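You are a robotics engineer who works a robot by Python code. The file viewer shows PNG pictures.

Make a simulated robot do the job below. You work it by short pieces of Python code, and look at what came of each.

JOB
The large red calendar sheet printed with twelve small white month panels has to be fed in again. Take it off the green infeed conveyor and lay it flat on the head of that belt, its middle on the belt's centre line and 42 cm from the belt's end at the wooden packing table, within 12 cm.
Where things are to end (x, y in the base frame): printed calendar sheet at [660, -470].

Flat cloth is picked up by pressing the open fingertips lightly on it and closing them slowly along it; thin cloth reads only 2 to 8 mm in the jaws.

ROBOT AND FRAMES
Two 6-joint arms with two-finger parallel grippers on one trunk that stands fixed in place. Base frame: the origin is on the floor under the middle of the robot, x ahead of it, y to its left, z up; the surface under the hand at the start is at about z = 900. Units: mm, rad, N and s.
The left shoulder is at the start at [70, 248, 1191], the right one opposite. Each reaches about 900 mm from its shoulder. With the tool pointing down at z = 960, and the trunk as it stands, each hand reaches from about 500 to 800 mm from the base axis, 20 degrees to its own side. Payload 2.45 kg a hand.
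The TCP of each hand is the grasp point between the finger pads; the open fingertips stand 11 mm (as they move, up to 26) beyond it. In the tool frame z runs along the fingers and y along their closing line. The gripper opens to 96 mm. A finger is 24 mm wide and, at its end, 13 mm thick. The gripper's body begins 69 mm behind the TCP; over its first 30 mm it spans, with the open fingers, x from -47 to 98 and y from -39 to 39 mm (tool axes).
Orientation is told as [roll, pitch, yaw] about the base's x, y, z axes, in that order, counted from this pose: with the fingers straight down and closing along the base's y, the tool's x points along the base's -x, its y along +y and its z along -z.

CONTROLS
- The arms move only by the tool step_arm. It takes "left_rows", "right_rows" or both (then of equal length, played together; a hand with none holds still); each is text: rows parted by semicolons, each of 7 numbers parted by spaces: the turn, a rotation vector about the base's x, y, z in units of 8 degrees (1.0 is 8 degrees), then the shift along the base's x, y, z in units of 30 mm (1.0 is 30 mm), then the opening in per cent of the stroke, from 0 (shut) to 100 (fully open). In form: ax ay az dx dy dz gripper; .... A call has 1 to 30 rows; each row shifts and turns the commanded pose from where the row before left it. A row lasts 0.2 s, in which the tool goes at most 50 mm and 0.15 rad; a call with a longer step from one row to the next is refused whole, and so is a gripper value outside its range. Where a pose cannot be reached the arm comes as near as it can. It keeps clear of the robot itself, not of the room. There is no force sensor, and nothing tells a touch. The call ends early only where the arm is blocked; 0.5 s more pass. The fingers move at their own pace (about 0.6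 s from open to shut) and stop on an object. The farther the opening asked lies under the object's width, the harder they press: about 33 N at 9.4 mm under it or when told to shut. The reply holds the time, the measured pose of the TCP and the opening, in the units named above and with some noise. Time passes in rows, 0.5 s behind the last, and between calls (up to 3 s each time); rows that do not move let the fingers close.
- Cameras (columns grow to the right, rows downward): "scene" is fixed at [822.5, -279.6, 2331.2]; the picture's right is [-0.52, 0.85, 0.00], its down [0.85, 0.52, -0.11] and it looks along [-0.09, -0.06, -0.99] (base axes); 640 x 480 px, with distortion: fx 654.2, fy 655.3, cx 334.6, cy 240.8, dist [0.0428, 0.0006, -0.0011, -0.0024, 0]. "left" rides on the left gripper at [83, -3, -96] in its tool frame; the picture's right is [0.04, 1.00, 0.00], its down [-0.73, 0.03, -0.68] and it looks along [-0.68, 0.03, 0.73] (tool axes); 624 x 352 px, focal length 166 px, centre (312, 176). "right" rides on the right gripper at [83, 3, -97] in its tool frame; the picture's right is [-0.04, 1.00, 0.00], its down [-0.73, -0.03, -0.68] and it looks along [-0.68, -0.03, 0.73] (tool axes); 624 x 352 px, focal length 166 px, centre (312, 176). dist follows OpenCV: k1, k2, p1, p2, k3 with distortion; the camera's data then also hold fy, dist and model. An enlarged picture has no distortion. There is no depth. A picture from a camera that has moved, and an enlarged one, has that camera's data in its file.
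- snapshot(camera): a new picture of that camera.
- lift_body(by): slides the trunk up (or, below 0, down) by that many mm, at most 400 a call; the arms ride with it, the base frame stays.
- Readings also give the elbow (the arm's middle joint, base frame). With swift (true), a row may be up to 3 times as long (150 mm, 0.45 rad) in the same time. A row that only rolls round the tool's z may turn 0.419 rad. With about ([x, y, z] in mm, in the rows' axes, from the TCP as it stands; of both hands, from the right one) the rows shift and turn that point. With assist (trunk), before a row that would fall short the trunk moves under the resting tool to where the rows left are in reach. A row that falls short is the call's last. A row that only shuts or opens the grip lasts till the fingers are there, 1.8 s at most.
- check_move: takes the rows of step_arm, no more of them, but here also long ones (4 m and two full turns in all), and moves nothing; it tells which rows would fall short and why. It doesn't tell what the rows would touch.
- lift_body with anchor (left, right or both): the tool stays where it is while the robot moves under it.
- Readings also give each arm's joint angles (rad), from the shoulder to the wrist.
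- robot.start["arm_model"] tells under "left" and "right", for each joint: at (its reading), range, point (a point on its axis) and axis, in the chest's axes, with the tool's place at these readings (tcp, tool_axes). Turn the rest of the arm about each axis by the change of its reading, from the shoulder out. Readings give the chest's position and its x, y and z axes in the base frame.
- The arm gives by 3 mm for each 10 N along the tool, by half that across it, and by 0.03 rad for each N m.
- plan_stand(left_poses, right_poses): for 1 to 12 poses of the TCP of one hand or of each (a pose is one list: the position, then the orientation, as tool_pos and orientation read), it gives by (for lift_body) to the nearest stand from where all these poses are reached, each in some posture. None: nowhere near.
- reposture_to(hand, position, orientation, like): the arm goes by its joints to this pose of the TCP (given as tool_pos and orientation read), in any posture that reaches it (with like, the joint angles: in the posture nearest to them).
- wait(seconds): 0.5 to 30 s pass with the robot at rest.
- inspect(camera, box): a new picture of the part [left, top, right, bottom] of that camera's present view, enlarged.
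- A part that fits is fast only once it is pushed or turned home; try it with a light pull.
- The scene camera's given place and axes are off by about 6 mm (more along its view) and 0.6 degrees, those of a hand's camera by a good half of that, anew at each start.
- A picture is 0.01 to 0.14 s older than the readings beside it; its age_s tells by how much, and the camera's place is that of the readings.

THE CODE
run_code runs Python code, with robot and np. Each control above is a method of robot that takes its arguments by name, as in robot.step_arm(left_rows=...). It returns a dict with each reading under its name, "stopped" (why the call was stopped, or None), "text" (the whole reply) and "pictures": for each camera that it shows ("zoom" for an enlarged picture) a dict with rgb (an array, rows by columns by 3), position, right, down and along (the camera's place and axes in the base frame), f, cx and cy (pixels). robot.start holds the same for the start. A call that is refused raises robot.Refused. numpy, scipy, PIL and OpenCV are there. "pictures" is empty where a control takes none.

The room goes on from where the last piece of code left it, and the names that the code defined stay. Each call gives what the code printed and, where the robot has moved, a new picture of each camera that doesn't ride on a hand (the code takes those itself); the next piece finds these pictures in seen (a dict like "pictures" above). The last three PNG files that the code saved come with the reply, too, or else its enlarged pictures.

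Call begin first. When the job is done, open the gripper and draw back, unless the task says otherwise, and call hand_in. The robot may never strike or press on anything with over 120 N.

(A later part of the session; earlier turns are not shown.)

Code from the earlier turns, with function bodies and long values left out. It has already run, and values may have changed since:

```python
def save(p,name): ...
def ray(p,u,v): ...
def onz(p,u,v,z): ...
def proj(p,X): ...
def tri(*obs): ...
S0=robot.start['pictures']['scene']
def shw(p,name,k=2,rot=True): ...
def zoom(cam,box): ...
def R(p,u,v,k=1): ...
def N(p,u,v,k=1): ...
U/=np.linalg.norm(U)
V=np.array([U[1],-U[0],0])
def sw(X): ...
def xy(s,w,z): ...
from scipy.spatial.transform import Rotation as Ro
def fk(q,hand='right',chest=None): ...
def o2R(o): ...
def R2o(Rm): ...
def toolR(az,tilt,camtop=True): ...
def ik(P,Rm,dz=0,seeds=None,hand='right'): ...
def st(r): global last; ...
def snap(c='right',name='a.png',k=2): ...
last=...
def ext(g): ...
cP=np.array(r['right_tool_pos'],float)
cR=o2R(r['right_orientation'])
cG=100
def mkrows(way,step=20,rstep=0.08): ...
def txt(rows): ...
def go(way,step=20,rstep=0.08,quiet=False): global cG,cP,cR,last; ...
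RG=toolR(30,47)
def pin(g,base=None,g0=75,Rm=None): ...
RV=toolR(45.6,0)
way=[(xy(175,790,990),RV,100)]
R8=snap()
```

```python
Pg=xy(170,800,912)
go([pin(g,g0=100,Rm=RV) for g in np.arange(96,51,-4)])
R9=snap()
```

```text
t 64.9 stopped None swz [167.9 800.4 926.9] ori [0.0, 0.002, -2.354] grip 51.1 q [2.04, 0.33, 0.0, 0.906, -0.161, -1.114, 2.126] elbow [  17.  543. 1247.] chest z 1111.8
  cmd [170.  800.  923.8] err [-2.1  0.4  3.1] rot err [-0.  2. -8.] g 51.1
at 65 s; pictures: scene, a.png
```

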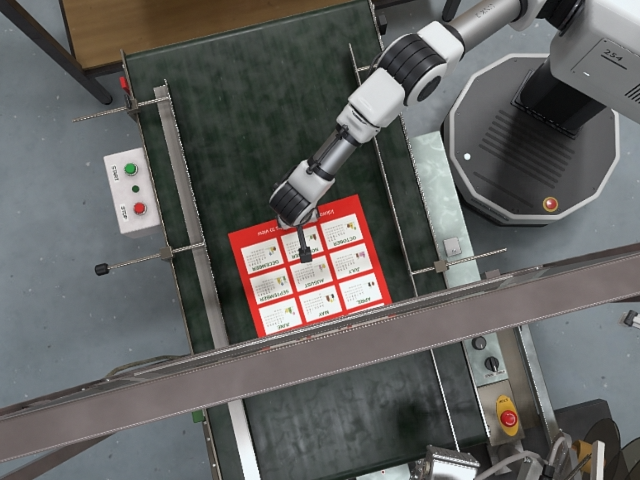

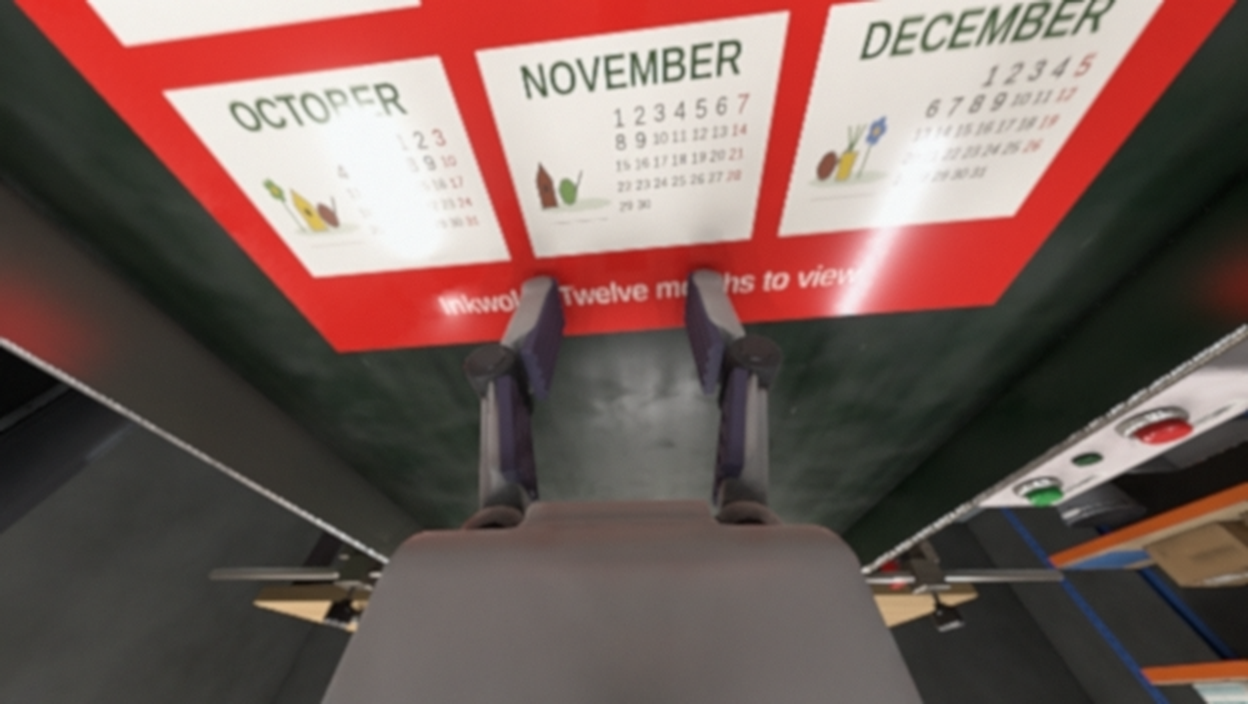

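```python
go([(cP+[0,0,35],RV,None)],step=12)
RE=toolR(137,0)
go([(xy(186,800,950),RE,100)],rstep=0.13)
go([(xy(186,800,920),RE,100)],step=8)
for z in (914,912,910):
    r=go([(xy(186,800,z),RE,100)],quiet=True)
R9=snap()
```

```text
t 66.0 stopped None swz [169.5 801.4 956.9] ori [-0.001, 0.002, -2.354] grip 50.4 q [2.087, 0.328, 0.0, 0.897, -0.171, -1.168, 2.131] elbow [  13.  541. 1263.] chest z 1111.0
  cmd [170.  800.  958.8] err [-0.5  1.4 -1.9] rot err [ 1.  2. -8.] g 50.4
t 69.3 stopped None swz [184.5 801.6 949.1] ori [0.005, 0.0, -0.751] grip 96.3 q [2.046, 0.302, 0.0, 0.843, -0.143, -1.18, 0.536] elbow [  25.  541. 1245.] chest z 1111.0
  cmd [186. 800. 950.] err [-1.5  1.6 -0.9] rot err [ 0.  5. -1.] g 96.3
t 70.5 stopped None swz [185.  802.2 917.8] ori [0.003, -0.002, -0.751] grip 96.3 q [1.998, 0.304, 0.0, 0.852, -0.134, -1.129, 0.532] elbow [  30.  544. 1231.] chest z 1111.0
  cmd [186. 800. 920.] err [-1.   2.2 -2.2] rot err [-2.  3. -1.] g 96.3
  cmd [186. 800. 914.] err [-0.7  0.8 -0.2] rot err [-2.  3. -1.] g 96.3
  cmd [186. 800. 912.] err [-0.8  0.8  1.5] rot err [ 0.  8. -3.] g 96.3
  cmd [186. 800. 910.] err [0.2 1.1 2.9] rot err [-2. 15. -1.] g 96.3
at 72 s; pictures: scene, a.png
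```

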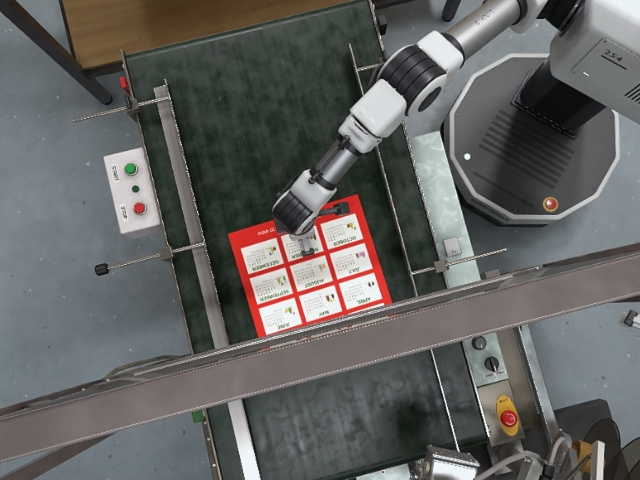

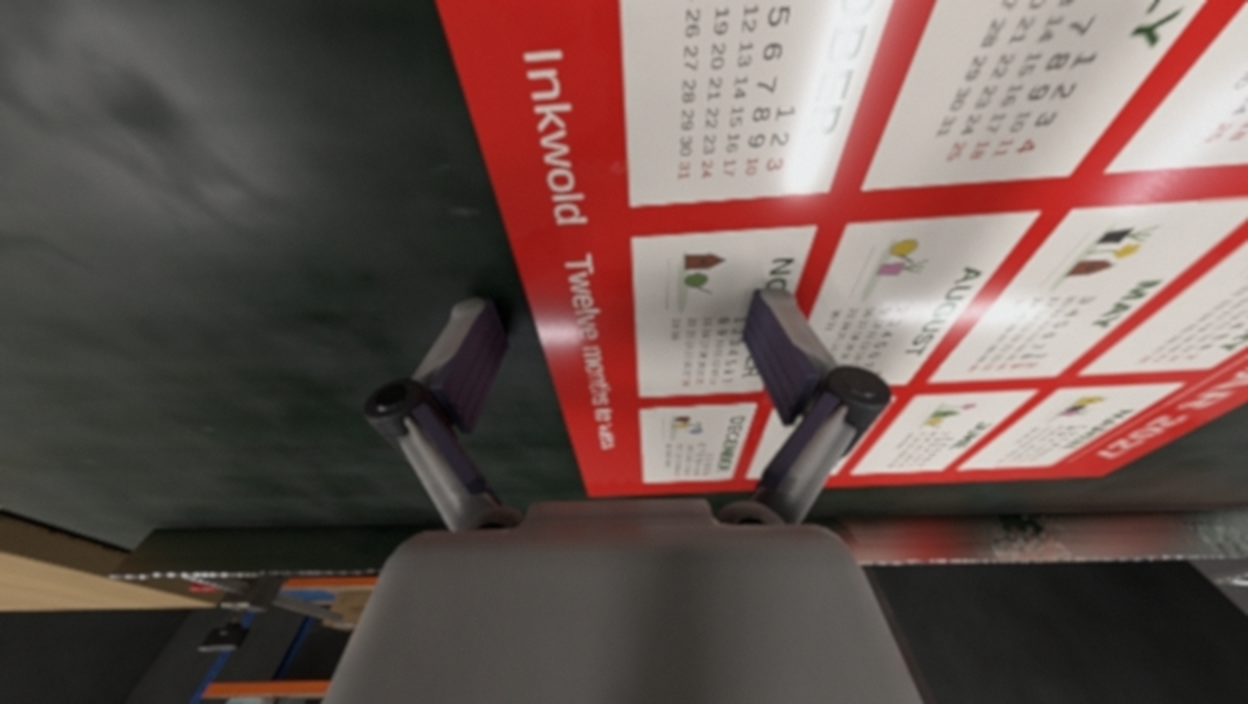

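```python
RE2=Ro.from_rotvec(V*0.018).as_matrix()@RE
go([(xy(186,800,910),RE2,100,2)],quiet=True)
Pg=xy(186,800,910.5)
def ext(g): return 26.5-15.5*((max(g,22)-22)/74)**2
go([pin(g,g0=100,Rm=RE2) for g in np.arange(96,59,-4)])
R9=snap()
```

```text
cmd [186. 800. 910.] err [0.  0.1 2. ] rot err [ 1.  7. -1.] g 96.3
t 74.9 stopped None swz [183.5 801.2 924.4] ori [0.028, -0.001, -0.754] grip 60.2 q [2.016, 0.312, 0.0, 0.866, -0.12, -1.117, 0.52] elbow [  24.  545. 1238.] chest z 1111.5
  cmd [185.8 800.  922.4] err [-2.3  1.2  2. ] rot err [-0. 10. -3.] g 60.2
at 75 s; pictures: scene, a.png
```

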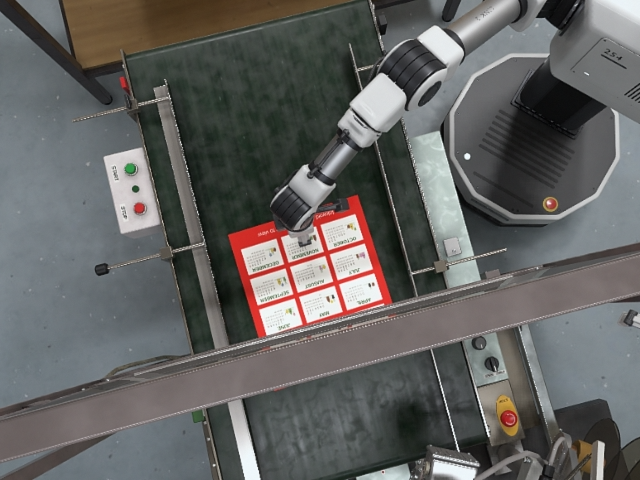

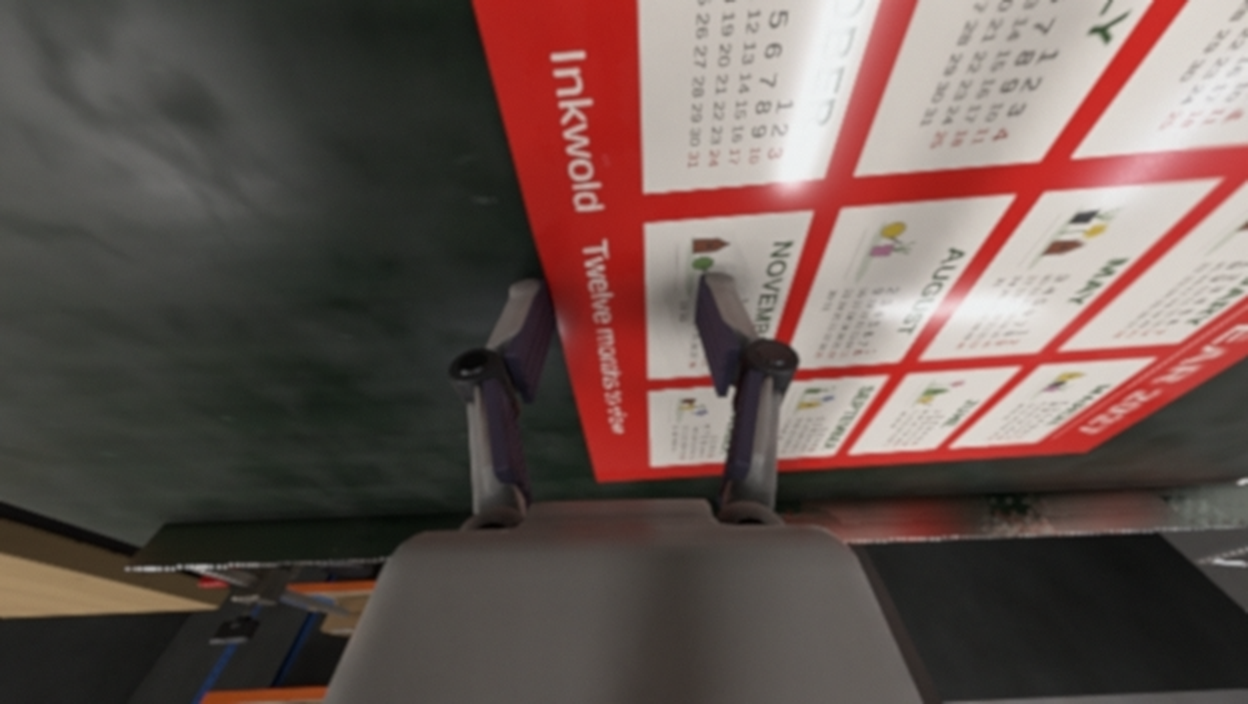

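```python
for u,v in [(318,371),(1023,322)]: print(sw(onz(*N(R8,u,v,2),902)))
go([(cP+[0,0,40]-3*U,RE,70)],step=10)
go([(xy(-100,760,1060),RV,100)],step=25,rstep=0.13)
Ra=snap(name='a.png')
go([(xy(-280,720,1060),RV,100)],step=25)
Rb=snap(name='b.png')
```

```text
[144.5  655.07 902.  ]
[158.98 967.77 902.  ]
t 76.9 stopped None swz [181.1 802.4 961.6] ori [0.002, -0.001, -0.753] grip 67.2 q [2.063, 0.305, 0.0, 0.838, -0.15, -1.204, 0.536] elbow [  22.  538. 1254.] chest z 1111.3
  cmd [182.8 800.  962.4] err [-1.6  2.4 -0.8] rot err [-1.  2. -3.] g 67.2
t 80.0 stopped None swz [-100.5  762.6 1058.2] ori [0.002, -0.002, -2.349] grip 96.0 q [2.845, 0.927, 0.0, 1.45, -0.906, -1.346, 2.251] elbow [-275.  501. 1321.] chest z 1110.0
  cmd [-100.  760. 1060.] err [-0.5  2.6 -1.8] rot err [-2. -2. -3.] g 96.0
t 81.1 stopped None swz [-137.5  755.4 1058.3] ori [-0.001, -0.006, -2.347] grip 96.0 q [2.974, 1.051, 0.0, 1.484, -1.045, -1.447, 2.272] elbow [-318.  495. 1289.] chest z 1110.0
  cmd [-280.  720. 1060.] err [142.5  35.4  -1.7] rot err [ 1. -6. -1.] g 96.0
at 81 s; pictures: scene, a.png, b.png
```

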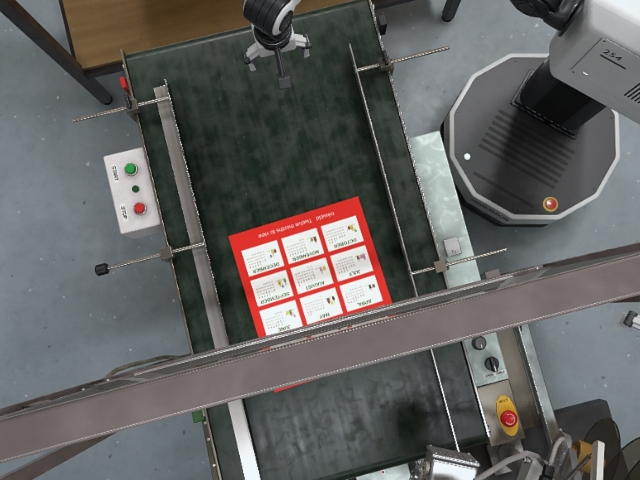

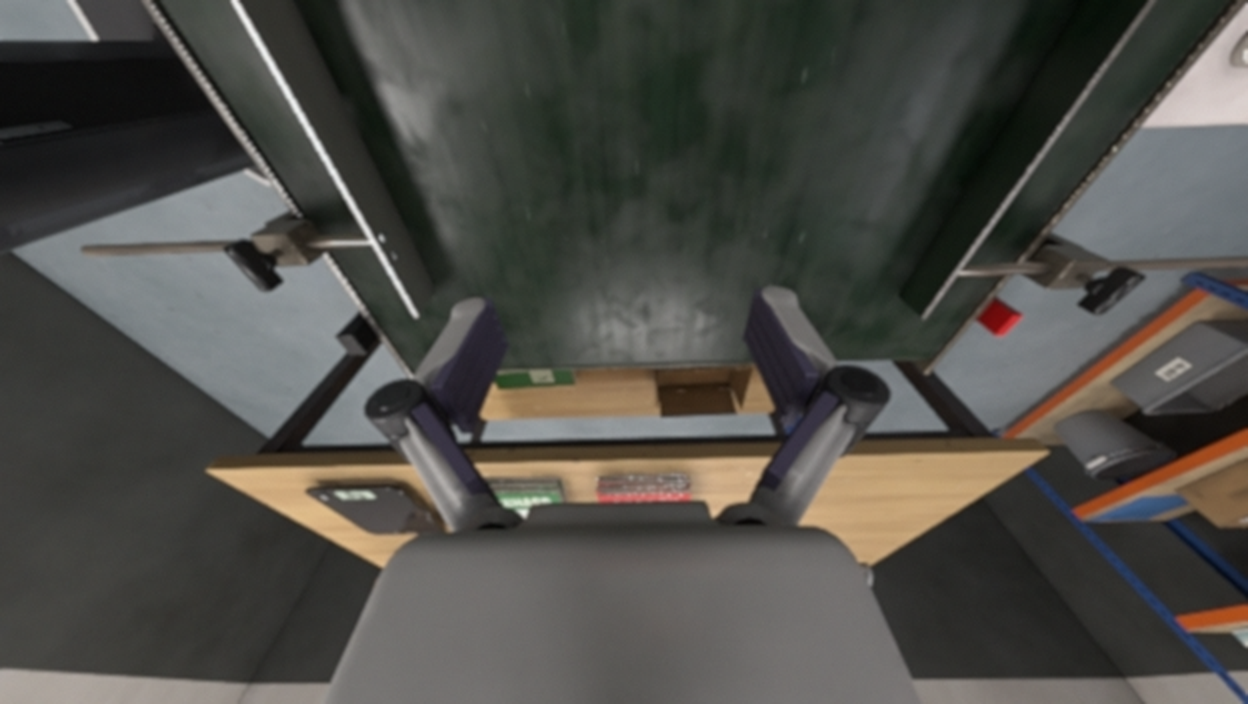

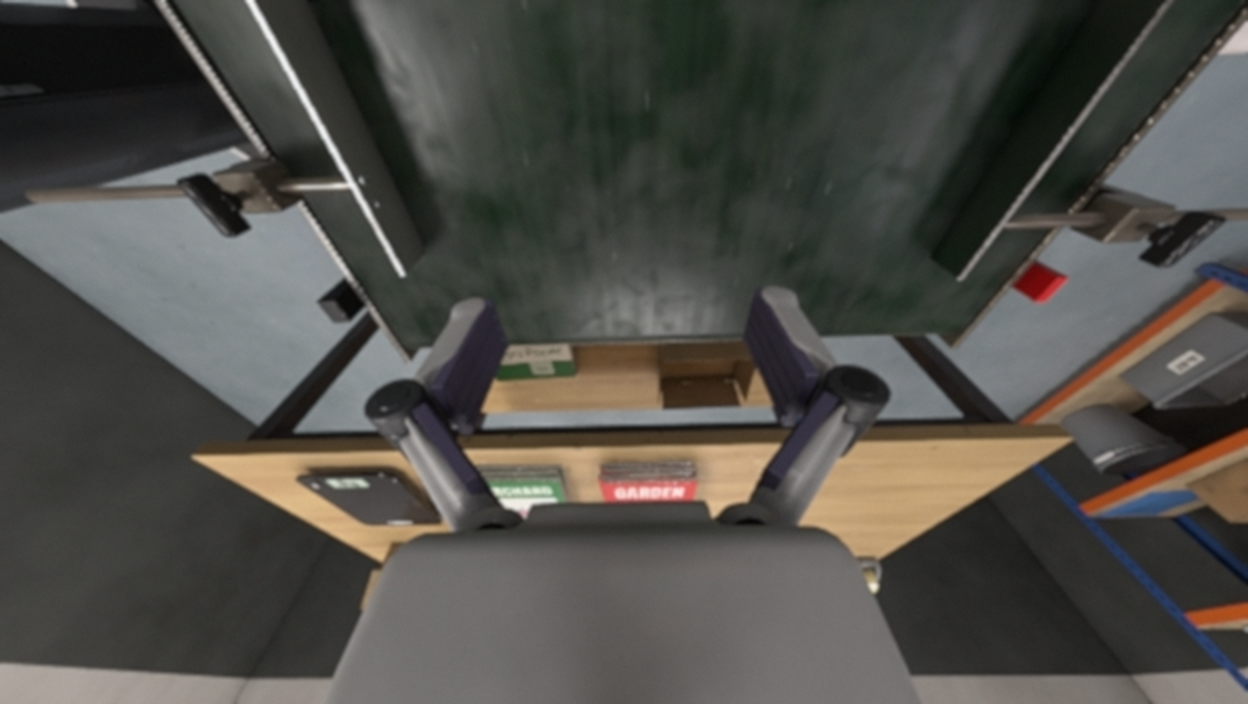

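```python
print(last['text'])
cP=np.array(last['right_tool_pos'],float)+[0,0,1.7]
ft=onz(S0,108,100,0);print('leg foot',sw(ft));print('leg foot2',sw(onz(S0,448,18,0)))
for n,a,b in [('tabL',(208,471),(191,457)),('tabR',(1050,452),(1075,438)),('railL top end',(416,318),(404,276)),('railR top end',(925,317),(961,279)),('beltR corner',(928,374),(953,346)),('rodL end',(83,250),(28,197)),('railR bot',(902,296),(933,257)),('railL bot',(436,284),(426,243))]:
    X,e=tri(N(Ra,*a,2),N(Rb,*b,2));print(n,sw(X),e)
for u,v in [(560,343),(700,339),(900,335)]: print('belt end',sw(onz(*N(Rb,u,v,2),895)))
for u,v in [(191,457),(1075,438)]: print('table',[sw(onz(*N(Rb,u,v,2),z)) for z in (750,800,850,900)])
print(sw(tri(N(Ra,416,318,2),(S0,350.5,44))[0]),sw(tri(N(Ra,925,317,2),(S0,165.5,80))[0]))
Z=zoom('scene',[60,0,460,150]);shw(Z,'a.png',2,False)
```

```text
time_s: 81.1
left_tool_pos: [562.3, 248.3, 1113.6]
left_orientation: [0.002, 0.001, 0.0]
left_gripper_width: 95.8
left_joint angles: [2.674, 0.002, 0.0, 1.564, -0.002, -1.108, 0.0]
left_elbow: [266.5, 249.4, 1433.4]
right_tool_pos: [443.1, -627.0, 1058.3]
right_orientation: [-0.001, -0.006, -2.347]
right_gripper_width: 96.0
right_joint angles: [2.974, 1.051, 0.0, 1.484, -1.045, -1.447, 2.272]
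right_elbow: [130.7, -573.3, 1289.1]
right hand out of reach, approached as far as the arm can: row 2 (row 2: joint 1 at its end (1 is at the shoulder); short by 8.0 mm and 0.0 rad)
right joints allow a turn about the tool's z of: [0.698, -5.236]
trunk travel left (down, up): [-595.0, 245.0]
chest position: [4.7, -2.2, 1110.0]
chest axes: [[1.0, 0.0001, -0.0033], [-0.0001, 1.0, 0.0014], [0.0033, -0.0014, 1.0]]
leg foot [-572.23 1391.44    0.  ]
leg foot2 [-569.62  108.87    0.  ]
tabL [-453.64  134.92  913.59] [0.6, 0.6]
tabR [-495.84 1389.38  890.92] [1.9, 1.9]
railL top end [-166.56  600.63  949.13] [0.7, 0.7]
railR top end [-199.29 1015.77  927.74] [1.2, 1.2]
beltR corner [-280.79 1068.45  918.47] [2.9, 2.9]
rodL end [-112.01  366.69  925.8 ] [0.1, 0.1]
railR bot [-191.24 1004.46  906.73] [1.7, 1.7]
railL bot [-161.3   601.02  908.35] [0.2, 0.2]
belt end [-279.57  683.13  895.  ]
belt end [-280.12  827.84  895.  ]
belt end [-283.2  1030.57  895.  ]
table [array([-723.19, -285.92,  750.  ]), array([-640.52, -156.75,  800.  ]), array([-557.86,  -27.59,  850.  ]), array([-475.19,  101.58,  900.  ])]
table [array([-727.32, 1718.71,  750.  ]), array([-644.15, 1600.15,  800.  ]), array([-560.97, 1481.58,  850.  ]), array([-477.79, 1363.02,  900.  ])]
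[-172.66  603.    951.65] [-205.87 1019.52  925.83]
at 81 s; pictures: a.png
```

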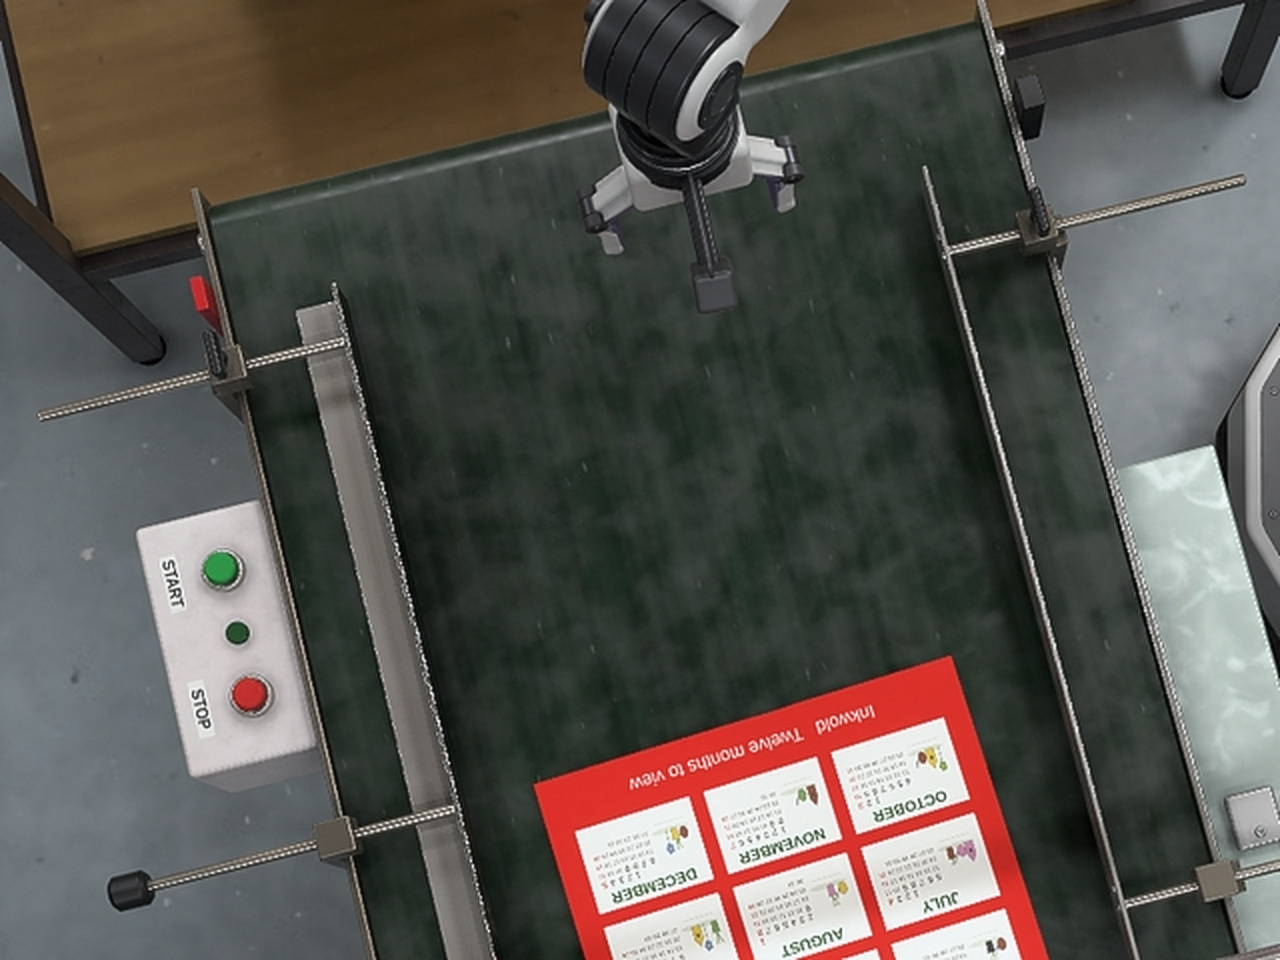

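```python
def toolS(az,pitch,side=1):
    az,p=np.radians([az,pitch]);h=np.array([np.cos(az),np.sin(az),0]);k=np.array([0,0,1.])
    z=h*np.cos(p)-k*np.sin(p);x=side*np.cross(h,k)   # side=1: camera on the +w side
    return np.array([x,np.cross(z,x),z]).T
seeds=[[2.2,1.0,0,1.2,a,b,c] for a in(-1.5,1.5) for b in(-1.2,1.2) for c in(-2,0,2)]
for dz in (0,80,160):
  for az in (45.6,30):
    for n,P_,pt in (('pick',xy(-325,800,915),30),('carry',xy(-170,800,1050),15),('place',xy(-35,800,945),30)):
      for q,pp in ik(P_,toolS(az,pt),dz,seeds=seeds):
        if q[5]<0: print(dz,az,n,q,'elbow',sw(pp[3]).round(),'wrist',sw(pp[5]).round())
```

```text
0 45.6 place [ 2.53  1.26  0.    1.3   0.16 -0.93  2.87] elbow [-319.  541. 1187.] wrist [-214.  800. 1048.]
80 45.6 place [ 2.16  1.14  0.    1.23  0.58 -0.99  2.51] elbow [-269.  569. 1252.] wrist [-214.  800. 1048.]
80 30 pick [ 2.17  1.57  0.    0.7   0.35 -1.36  2.61] elbow [-384.  500. 1165.] wrist [-498.  753. 1018.]
80 30 place [ 2.45  1.35  0.    1.48  0.36 -0.55  2.71] elbow [-337.  536. 1233.] wrist [-207.  752. 1048.]
160 45.6 carry [ 2.03  1.33  0.    0.9   0.7  -1.49  2.44] elbow [-322.  548. 1283.] wrist [-370.  800. 1104.]
160 45.6 place [ 1.78  1.    0.    1.08  0.96 -1.14  2.28] elbow [-211.  592. 1282.] wrist [-214.  800. 1048.]
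160 30 pick [ 0.64  1.16  0.    0.18  1.86 -1.68  2.55] elbow [-330.  512. 1133.] wrist [-497.  751. 1019.]
160 30 place [ 1.96  1.11  0.    1.34  1.1  -0.81  2.17] elbow [-251.  579. 1305.] wrist [-207.  752. 1048.]
at 81 s; pictures: none, as the robot has not moved
```

```python
seeds=[[a0,1.2,0,1.0,a,b,c] for a0 in (1.2,2.4) for a in(0,1.3) for b in(-1.1,) for c in(-1,0)]
for dz in (80,120,160):
  for az,w in ((45.6,780),(35,780),(25,780)):
    for n,P_,pt in (('pick',xy(-325,w,915),30),('lift',xy(-310,w,1050),20),('carry',xy(-170,w,1060),15),('place0',xy(-35,w,1010),20),('place',xy(-35,w,945),35)):
      so=[(q,pp) for q,pp in ik(P_,toolS(az,pt,-1),dz,seeds=seeds) if q[5]<0]
      for q,pp in so: print(dz,az,n,q,'elbow',sw(pp[3]).round(),'wrist',sw(pp[5]).round())
      if not so: print(dz,az,n,'none')
```

```text
80 45.6 pick none
80 45.6 lift none
80 45.6 carry none
80 45.6 place0 [ 2.52  1.36  0.    1.36  0.31 -0.95 -0.45] elbow [-340.  533. 1237.] wrist [-229.  780. 1081.]
80 45.6 place [ 2.33  1.22  0.    1.36  0.3  -0.82 -0.46] elbow [-301.  553. 1256.] wrist [-204.  780. 1063.]
80 35 pick none
80 35 lift none
80 35 carry none
80 35 place0 none
80 35 place [ 2.57  1.41  0.    1.51 -0.07 -0.56 -0.12] elbow [-351.  527. 1225.] wrist [-201.  749. 1063.]
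80 25 pick none
80 25 lift none
80 25 carry none
80 25 place0 none
80 25 place none
120 45.6 pick none
120 45.6 lift [ 2.1   1.48  0.    0.53  0.49 -1.8  -0.55] elbow [-364.  519. 1221.] wrist [-504.  780. 1121.]
120 45.6 lift [ 2.81  1.66  0.    0.53 -0.17 -1.77 -0.34] elbow [-383.  500. 1188.] wrist [-504.  780. 1121.]
120 45.6 carry none
120 45.6 place0 [ 2.27  1.25  0.    1.31  0.6  -1.02 -0.69] elbow [-305.  554. 1283.] wrist [-229.  780. 1081.]
120 45.6 place [ 2.13  1.14  0.    1.31  0.56 -0.87 -0.67] elbow [-268.  571. 1287.] wrist [-204.  780. 1063.]
120 35 pick [ 1.32  1.32  0.    0.59  1.14 -1.63 -0.8 ] elbow [-331.  539. 1177.] wrist [-501.  747. 1018.]
120 35 lift none
120 35 carry none
120 35 place0 [ 2.68  1.57  0.    1.48  0.06 -0.66 -0.3 ] elbow [-377.  508. 1216.] wrist [-226.  745. 1080.]
120 35 place [ 2.28  1.26  0.    1.46  0.5  -0.6  -0.59] elbow [-308.  552. 1282.] wrist [-201.  749. 1063.]
120 25 pick none
120 25 lift none
120 25 carry none
120 25 place0 none
120 25 place [ 2.44  1.39  0.    1.59  0.33 -0.34 -0.41] elbow [-345.  532. 1262.] wrist [-193.  721. 1063.]
160 45.6 pick none
160 45.6 lift [ 1.32  1.32  0.    0.36  1.21 -1.96 -0.66] elbow [-331.  538. 1218.] wrist [-504.  780. 1121.]
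160 45.6 carry none
160 45.6 place0 [ 2.04  1.15  0.    1.25  0.83 -1.13 -0.86] elbow [-268.  573. 1311.] wrist [-229.  780. 1081.]
160 45.6 place [ 1.93  1.06  0.    1.23  0.79 -0.95 -0.83] elbow [-234.  585. 1306.] wrist [-204.  780. 1063.]
160 35 pick [ 0.71  1.18  0.    0.26  1.74 -1.75 -0.69] elbow [-326.  518. 1140.] wrist [-501.  747. 1018.]
160 35 lift none
160 35 carry none
160 35 place0 [ 2.23  1.29  0.    1.43  0.81 -0.83 -0.87] elbow [-315.  550. 1309.] wrist [-226.  744. 1081.]
160 35 place [ 2.05  1.14  0.    1.39  0.86 -0.72 -0.86] elbow [-265.  573. 1314.] wrist [-201.  749. 1063.]
160 25 pick [ 1.33  1.32  0.    0.75  1.26 -1.47 -0.86] elbow [-330.  539. 1217.] wrist [-493.  717. 1018.]
160 25 pick [ 2.55  1.82  0.    0.75 -0.07 -1.19 -0.45] elbow [-407.  461. 1176.] wrist [-493.  717. 1018.]
160 25 lift none
160 25 carry none
160 25 place0 [ 2.51  1.53  0.    1.58  0.57 -0.47 -0.74] elbow [-373.  512. 1264.] wrist [-217.  712. 1081.]
160 25 place [ 2.14  1.21  0.    1.53  1.03 -0.51 -0.98] elbow [-290.  562. 1315.] wrist [-193.  721. 1063.]
at 81 s; pictures: none, as the robot has not moved
```

```python
def path(az,w,s0=-325,s1=-30):
    key=[(s0-50,960,32),(s0,915,32),(s0,945,22),(s0+5,1000,6),(-170,1000,6),(s1,1000,6),(s1,955,12),(s1,945,33),(s1-40,945,35),(s1-60,1000,35)]
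    out=[]
    for a,b in zip(key[:-1],key[1:]):
        for t in (0,.5):
            k=np.array(a)*(1-t)+np.array(b)*t;out.append((xy(k[0],w,k[1]),toolS(az,k[2],-1)))
    return out
for dz in (170,205,240):
  for az,w in ((45.6,700),(45.6,730),(35,720),(35,750),(25,740),(25,770)):
    sd=[[1.2,1.2,0,.8,1.2,-1.5,-.8],[0.7,1.1,0,.5,1.6,-1.7,-.7]];qs=[];ok=True
    for i,(P_,Rm) in enumerate(path(az,w)):
        so=ik(P_,Rm,dz,seeds=sd)
        if not so: ok=False;break
        q=so[0][0];qs.append(q);sd=[q]
    qs=np.array(qs)
    print(dz,az,w,'OK' if ok else f'fail at {i}', (qs.min(0),qs.max(0)) if len(qs) else '')
```

```text
170 45.6 700 fail at 6 (array([ 1.11,  1.3 ,  0.  ,  0.67,  0.84, -2.01, -1.09]), array([ 1.43,  1.44,  0.  ,  0.82,  1.31, -1.58, -1.  ]))
170 45.6 730 fail at 5 (array([ 0.56,  1.19,  0.  ,  0.18,  1.26, -1.99, -0.99]), array([ 1.04,  1.26,  0.  ,  0.56,  1.74, -1.76, -0.78]))
170 35 720 fail at 0 
170 35 750 fail at 6 (array([ 0.98,  1.25,  0.  ,  0.51,  1.21, -1.94, -0.94]), array([ 1.22,  1.34,  0.  ,  0.7 ,  1.62, -1.58, -0.84]))
170 25 740 fail at 0 
170 25 770 fail at 7 (array([ 1.24,  1.33,  0.  ,  0.68,  1.05, -1.85, -0.9 ]), array([ 1.46,  1.44,  0.  ,  0.82,  1.58, -1.39, -0.78]))
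205 45.6 700 fail at 5 (array([ 0.78,  1.17,  0.  ,  0.49,  1.3 , -1.97, -1.11]), array([ 0.99,  1.27,  0.  ,  0.66,  1.58, -1.73, -1.02]))
205 45.6 730 fail at 0 
205 35 720 fail at 6 (array([ 0.91,  1.22,  0.  ,  0.65,  1.29, -1.96, -1.06]), array([ 1.11,  1.33,  0.  ,  0.78,  1.66, -1.59, -0.98]))
205 35 750 fail at 0 
205 25 740 fail at 17 (array([ 1.08,  1.03,  0.  ,  0.78,  1.11, -1.93, -1.44]), array([ 2.06,  1.45,  0.  ,  1.6 ,  1.7 , -0.54, -0.92]))
205 25 770 OK (array([ 0.85,  0.99,  0.  ,  0.51,  0.77, -1.95, -1.34]), array([ 2.19,  1.36,  0.  ,  1.5 ,  1.98, -0.5 , -0.78]))
240 45.6 700 fail at 0 
240 45.6 730 fail at 0 
240 35 720 fail at 7 (array([ 0.19,  1.07,  0.  ,  0.03,  1.64, -2.  , -1.  ]), array([ 0.78,  1.19,  0.  ,  0.59,  2.57, -1.69, -0.61]))
240 35 750 fail at 0 
240 25 740 OK (array([ 0.76,  0.93,  0.  ,  0.62,  1.12, -2.  , -1.43]), array([ 2.02,  1.3 ,  0.  ,  1.55,  2.05, -0.58, -0.88]))
240 25 770 fail at 0
at 81 s; pictures: none, as the robot has not moved
```

```python
def toolE(az,pitch,side=1):
    return Ro.from_rotvec(-V*np.radians(pitch)).as_matrix()@toolS(az,0,side)
def path(az,w,s0=-335,s1=-45):
    key=[(s0-50,960,32),(s0,912,32),(s0,945,22),(s0+10,1000,8),(-170,1000,8),(s1,1000,8),(s1,955,12),(s1,940,28),(s1-40,945,28),(s1-60,990,28)]
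    out=[]
    for a,b in zip(key[:-1],key[1:]):
        for t in (0,.5):
            k=np.array(a)*(1-t)+np.array(b)*t;out.append((xy(k[0],w,k[1]),toolE(az,k[2],1)))
    return out
print(sw(toolE(15,30)[:,2]))
for dz in (180,200,220):
  for az,w in ((20,760),(20,780),(12,780),(12,800),(5,800),(5,820)):
    sd=[[1.2,1.2,0,.8,1.2,-1.5,2.2],[0.7,1.1,0,.5,1.6,-1.7,2.2]];qs=[];ok=True
    for i,(P_,Rm) in enumerate(path(az,w)):
        so=ik(P_,Rm,dz,seeds=sd)
        if not so: ok=False;break
        q=so[0][0];qs.append(q);sd=[q]
    qs=np.array(qs)
    print(dz,az,w,'OK' if ok else f'fail at {i}', (qs.min(0),qs.max(0)) if len(qs) else '')
```

```text
[ 0.75  0.51 -0.43]
180 20 760 fail at 0 
180 20 780 fail at 7 (array([ 1.15,  1.29,  0.  ,  0.72,  1.33, -1.77,  1.97]), array([ 1.31,  1.41,  0.  ,  0.83,  1.61, -1.42,  2.19]))
180 12 780 fail at 0 
180 12 800 fail at 7 (array([ 1.25,  1.3 ,  0.  ,  0.8 ,  1.31, -1.59,  1.9 ]), array([ 1.48,  1.46,  0.  ,  0.9 ,  1.64, -1.32,  2.14]))
180 5 800 fail at 0 
180 5 820 fail at 7 (array([ 1.3 ,  1.28,  0.  ,  0.85,  1.4 , -1.45,  1.84]), array([ 1.56,  1.46,  0.  ,  0.96,  1.73, -1.23,  2.1 ]))
200 20 760 OK (array([ 1.08,  1.05,  0.  ,  0.78,  0.94, -1.81,  1.46]), array([ 2.3 ,  1.57,  0.  ,  1.57,  1.71, -0.47,  2.12]))
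200 20 780 OK (array([ 0.94,  1.02,  0.  ,  0.63,  1.25, -1.85,  1.55]), array([ 2.07,  1.38,  0.  ,  1.5 ,  1.84, -0.69,  2.23]))
200 12 780 fail at 7 (array([ 1.17,  1.27,  0.  ,  0.86,  1.42, -1.66,  1.83]), array([ 1.36,  1.43,  0.  ,  0.94,  1.72, -1.37,  2.08]))
200 12 800 OK (array([ 1.04,  0.99,  0.  ,  0.73,  1.44, -1.71,  1.41]), array([ 2.  ,  1.4 ,  0.  ,  1.52,  1.91, -0.75,  2.17]))
200 5 800 fail at 7 (array([ 1.21,  1.25,  0.  ,  0.9 ,  1.53, -1.54,  1.78]), array([ 1.43,  1.42,  0.  ,  1.  ,  1.82, -1.3 ,  2.04]))
200 5 820 OK (array([ 1.1 ,  0.95,  0.  ,  0.77,  1.56, -1.59,  1.32]), array([ 1.92,  1.39,  0.  ,  1.51,  2.08, -0.84,  2.13]))
220 20 760 OK (array([ 0.89,  0.98,  0.  ,  0.7 ,  1.39, -1.88,  1.48]), array([ 1.96,  1.33,  0.  ,  1.53,  1.87, -0.77,  2.16]))
220 20 780 OK (array([ 0.75,  0.96,  0.  ,  0.51,  1.42, -1.88,  1.56]), array([ 1.89,  1.26,  0.  ,  1.45,  2.04, -0.85,  2.29]))
220 12 780 OK (array([ 0.98,  0.95,  0.  ,  0.78,  1.55, -1.76,  1.36]), array([ 1.9 ,  1.34,  0.  ,  1.55,  1.96, -0.84,  2.11]))
220 12 800 OK (array([ 0.86,  0.93,  0.  ,  0.63,  1.62, -1.77,  1.44]), array([ 1.84,  1.27,  0.  ,  1.47,  2.02, -0.88,  2.22]))
220 5 800 OK (array([ 1.03,  0.92,  0.  ,  0.82,  1.67, -1.66,  1.28]), array([ 1.83,  1.34,  0.  ,  1.54,  2.13, -0.94,  2.08]))
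220 5 820 OK (array([ 0.93,  0.9 ,  0.  ,  0.68,  1.77, -1.66,  1.36]), array([ 1.79,  1.26,  0.  ,  1.46,  2.14, -0.95,  2.17]))
at 81 s; pictures: none, as the robot has not moved
```

```python
def go(way,step=20,rstep=0.08,quiet=False):
    global cP,cR,cG,last
    rows,end=mkrows(way,step,rstep)
    for i in range(0,len(rows),30):
        r=robot.step_arm(right_rows=txt(rows[i:i+30]));last=r
        if r['stopped'] or 'out of reach' in r['text']:
            st(r);print(r['text']);cP=np.array(r['right_tool_pos'],float);cR=o2R(r['right_orientation']);cG=rows[i][6];raise RuntimeError('stopped')
    cP,cR,cG=end
    if not quiet: st(r)
    print('  cmd',sw(cP).round(1),'err',(sw(r['right_tool_pos'])-sw(cP)).round(1),'rot err',(1000*sw(Ro.from_matrix(o2R(r['right_orientation'])@cR.T).as_rotvec())).round(0),'g',r['right_gripper_width'])
    return r
RD=toolR(48.2,0)
go([(xy(60,790,1000),RV,90)],step=25)
Rc=snap(name='b.png')
go([(xy(195,808,935),RD,90)],step=20)
Rd=snap(name=None)
for z in (922,919,917,915,913):
    r=go([(xy(195,808,z),RD,90)],quiet=True)
    if r['right_tool_pos'][2]-z>0.3: break
Re=snap()
```

```text
t 84.0 stopped None swz [ 59.  789.  998.2] ori [-0.006, -0.003, -2.347] grip 85.9 q [2.368, 0.536, 0.0, 1.22, -0.417, -1.112, 2.149] elbow [ -93.  534. 1322.] chest z 1111.2
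  cmd [  60.  790. 1000.] err [-1.  -1.  -1.8] rot err [ 6. -3. -1.] g 85.9
t 86.2 stopped None swz [195.  806.4 933.1] ori [-0.004, 0.0, -2.3] grip 85.9 q [1.972, 0.286, 0.0, 0.744, -0.115, -1.215, 2.075] elbow [  36.  544. 1221.] chest z 1111.2
  cmd [195. 808. 935.] err [ 0.  -1.6 -1.9] rot err [ 4. -0.  0.] g 85.9
  cmd [195. 808. 922.] err [ 1.  -0.8 -2.6] rot err [4. 2. 0.] g 85.9
  cmd [195. 808. 919.] err [ 0.6 -1.3  0. ] rot err [2. 2. 0.] g 85.9
  cmd [195. 808. 917.] err [ 0.6 -1.5  1.7] rot err [-1.  1. -1.] g 85.9
at 88 s; pictures: scene, b.png, a.png
```

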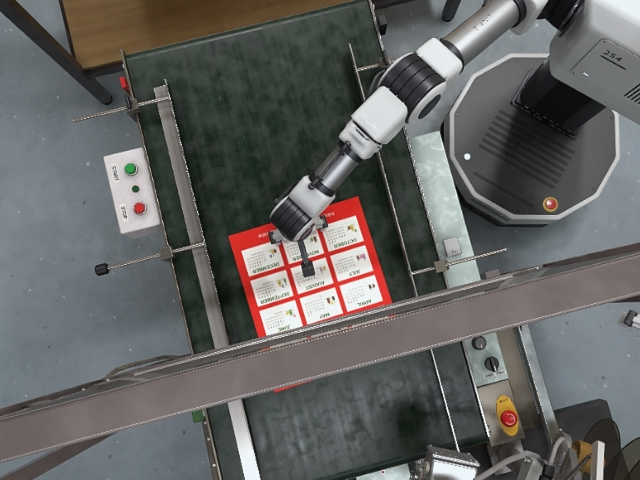

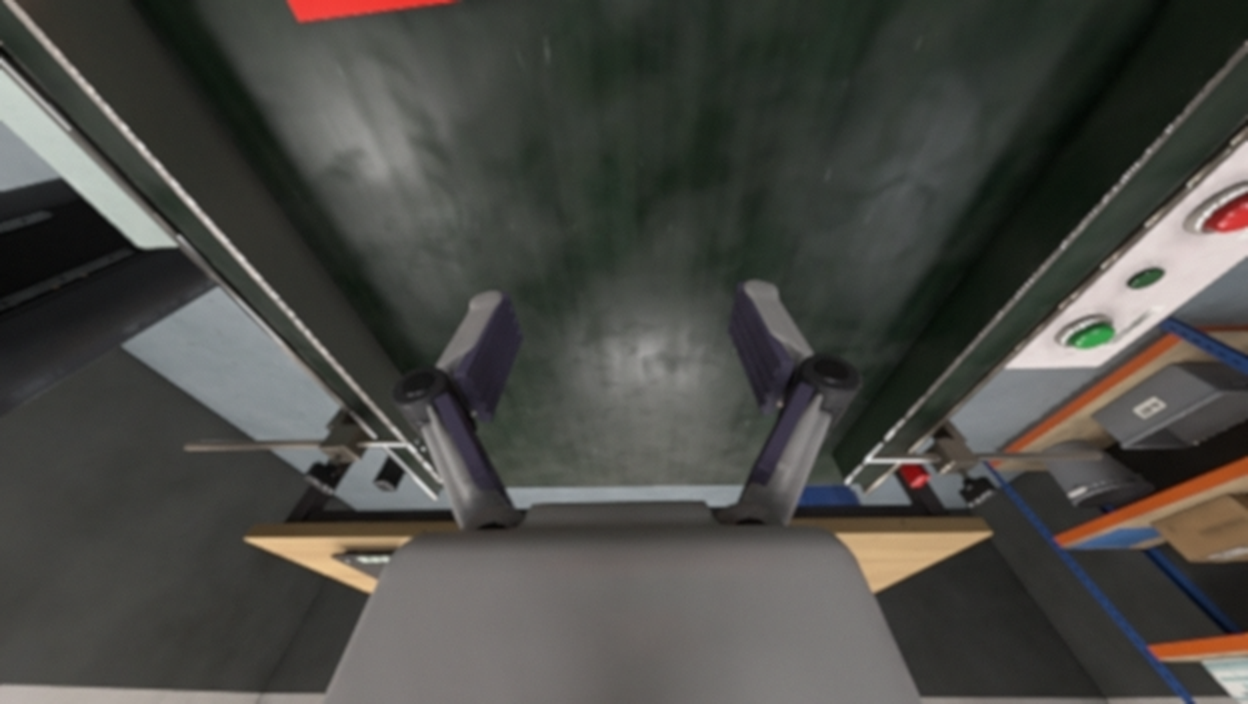

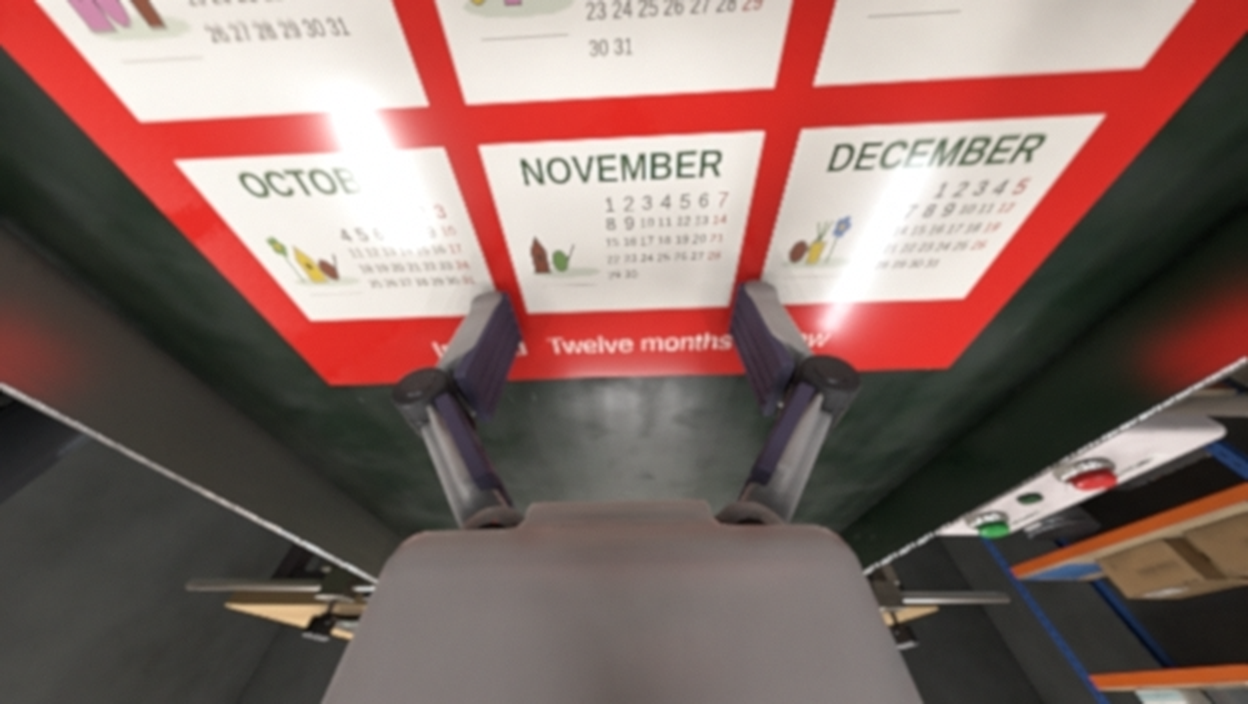

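```python
for n,a,b,c in [('tabL',(208,471),(191,457),(245,540)),('tabR',(1050,452),(1075,438),(993,533))]:
    X,e=tri(N(Ra,*a,2),N(Rb,*b,2),N(Rc,*c,2));print(n,sw(X),e)
go([(xy(-55,803,917.5),RV,90)],step=12)
go([(cP+[0,0,25],RV,90)],step=10)
go([(xy(175,803,940),RV,90)],step=25)
Rf=snap()
```

```text
tabL [-500.64   64.32  885.97] [1.9, 1.5, 0.8]
tabR [-519.25 1421.33  877.27] [2.2, 1.9, 0.3]
t 92.9 stopped None swz [-54.8 801.  914.7] ori [-0.002, -0.004, -2.347] grip 85.9 q [2.386, 0.82, 0.0, 1.337, -0.696, -0.986, 2.143] elbow [-185.  560. 1278.] chest z 1110.8
  cmd [-55.  803.  917.5] err [ 0.2 -2.  -2.8] rot err [ 2. -4. -1.] g 85.9
t 93.9 stopped None swz [-54.2 801.1 938.7] ori [-0.004, -0.004, -2.347] grip 85.9 q [2.435, 0.817, 0.0, 1.33, -0.702, -1.04, 2.145] elbow [-191.  553. 1288.] chest z 1110.8
  cmd [-55.  803.  942.5] err [ 0.8 -1.9 -3.8] rot err [ 4. -4. -1.] g 85.9
t 96.5 stopped None swz [176.  801.9 939.4] ori [-0.004, -0.004, -2.347] grip 85.9 q [2.042, 0.314, 0.0, 0.866, -0.157, -1.161, 2.128] elbow [  19.  542. 1246.] chest z 1111.0
  cmd [175. 803. 940.] err [ 1.  -1.1 -0.6] rot err [ 4. -4. -1.] g 85.9
at 97 s; pictures: scene, a.png
```

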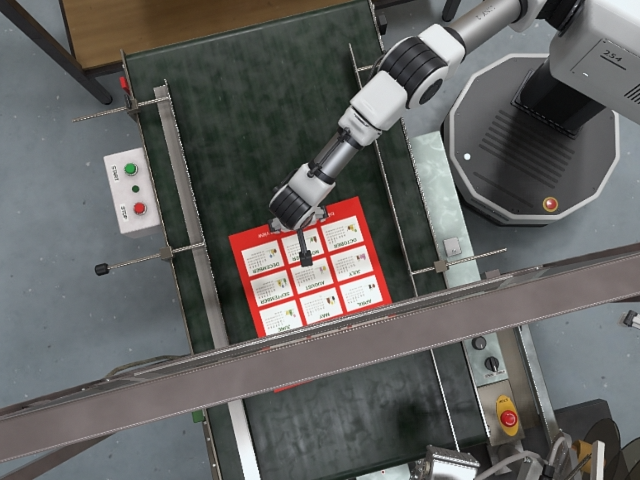

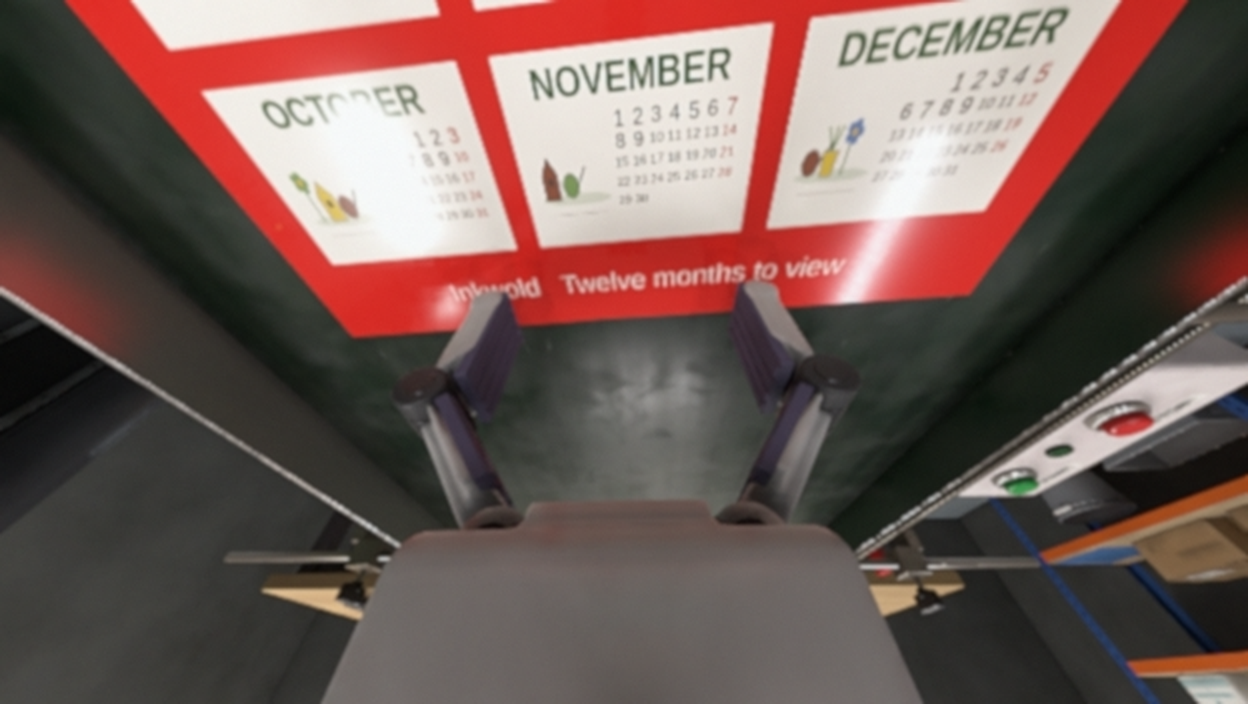

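```python
go([(xy(150,803,975),toolR(45.6,25),75)],step=20)
off=cP-np.array(last['right_tool_pos'])
r=robot.lift_body(by=190,anchor='both');st(r);print(r['left_tool_pos'],r['left_elbow'])
cP=np.array(r['right_tool_pos'],float);cR=o2R(r['right_orientation'])
RT=toolR(48.2,45);RT2=toolR(45.6,45)
way=[(xy(200,808,945),RT,75),(xy(200,808,922),RT,75),(xy(-50,803,922),RT2,75)]
print(robot.check_move(right_rows=txt(mkrows(way,step=30)[0]))['text'])
go(way[:1])
go([(xy(200,808,931),RT,75)],step=7)
for z in (927,925,923,921):
    r=go([(xy(200,808,z),RT,75)],quiet=True)
    if r['right_tool_pos'][2]-z>1.8: break
Rf=snap()
```

```text
t 98.7 stopped None swz [150.  801.9 974.1] ori [-0.004, 0.437, -2.348] grip 71.6 q [2.262, 0.534, 0.0, 1.175, 0.108, -0.874, 1.829] elbow [ -77.  549. 1293.] chest z 1111.0
  cmd [150. 803. 975.] err [-0.  -1.1 -0.9] rot err [ 4.  1. -1.] g 71.6
t 102.1 stopped None swz [149.5 802.5 972.2] ori [-0.006, 0.434, -2.348] grip 71.9 q [1.874, 0.511, 0.0, 1.093, 0.447, -0.672, 1.501] elbow [ -36.  582. 1367.] chest z 1300.5
[563.7, 247.2, 1113.8] [348.5, 249.3, 1553.4]
every row is in reach
t 103.6 stopped None swz [201.  806.9 946.3] ori [0.01, 0.787, -2.292] grip 71.9 q [1.667, 0.494, 0.0, 0.904, 1.051, -0.857, 1.031] elbow [ -23.  584. 1301.] chest z 1300.5
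  cmd [200. 808. 945.] err [ 1.  -1.1  1.3] rot err [-7.  2.  1.] g 71.9
t 104.8 stopped None swz [201.1 808.6 931.7] ori [0.01, 0.787, -2.294] grip 71.9 q [1.625, 0.485, 0.0, 0.864, 1.073, -0.866, 1.028] elbow [ -20.  589. 1285.] chest z 1300.5
  cmd [200. 808. 931.] err [1.1 0.6 0.7] rot err [-7.  2. -1.] g 71.9
  cmd [200. 808. 927.] err [2.2 0.2 2.1] rot err [-7.  2. -1.] g 71.7
at 105 s; pictures: scene, a.png
```

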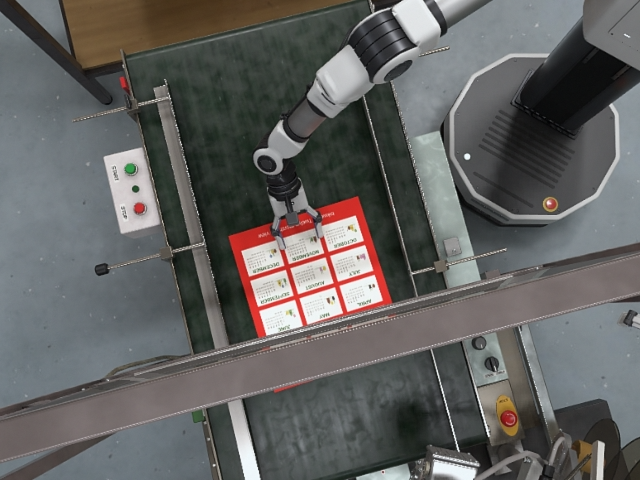

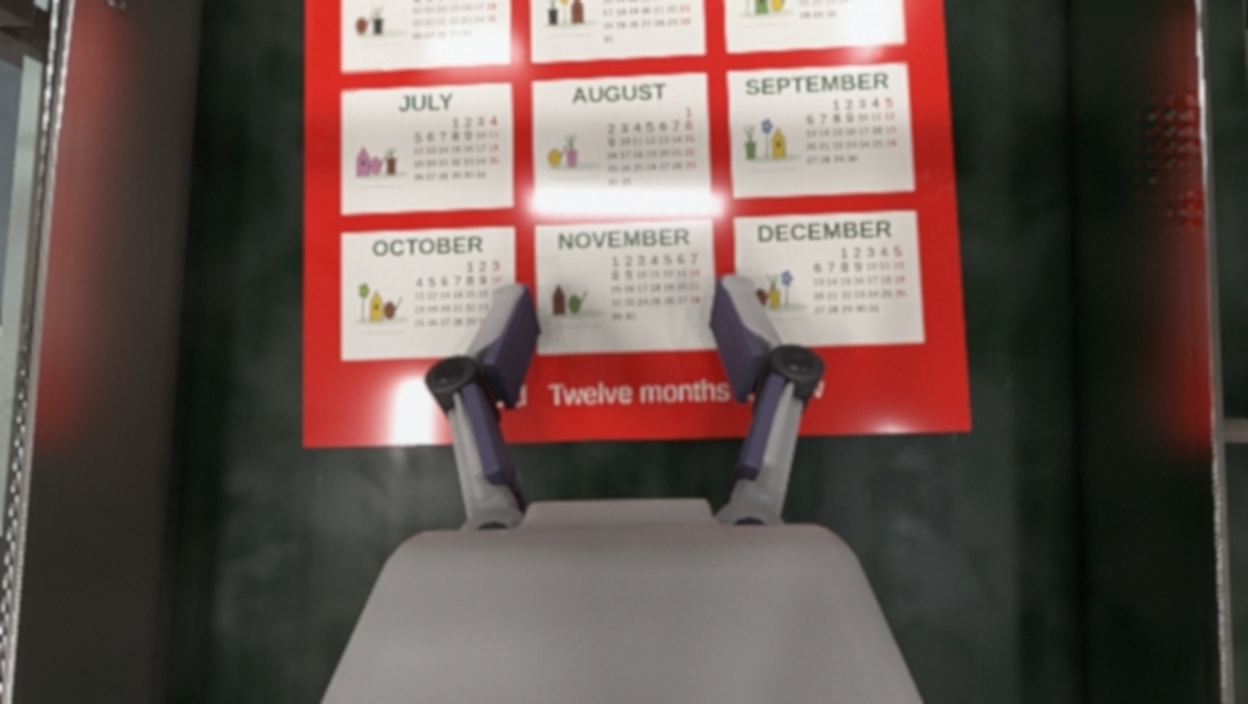

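```python
RT=Ro.from_rotvec(U*0.006).as_matrix()@RT;RT2=Ro.from_rotvec(U*0.006).as_matrix()@RT2
for z in (923.5,921,919.5):
    r=go([(xy(200,808,z),RT,75)],quiet=True)
    if r['right_tool_pos'][2]-z>4.5: break
go([(cP-50*U,RT,75)],step=8)
Rf=snap()
```

```text
cmd [200.  808.  923.5] err [ 0.8 -0.8  1.9] rot err [-2. -5.  2.] g 72.2
  cmd [200. 808. 921.] err [ 0.8 -0.9  3.9] rot err [-7. -2. -0.] g 72.4
  cmd [200.  808.  919.5] err [ 1.3 -0.4  4.8] rot err [-7. -2.  2.] g 72.4
t 108.5 stopped None swz [155.2 806.3 925. ] ori [-0.002, 0.793, -2.302] grip 71.4 q [1.632, 0.565, 0.0, 0.918, 1.066, -0.894, 0.949] elbow [ -48.  595. 1288.] chest z 1299.3
  cmd [150.  808.  919.5] err [ 5.2 -1.7  5.5] rot err [-4.  8. -0.] g 71.4
at 108 s; pictures: scene, a.png
```

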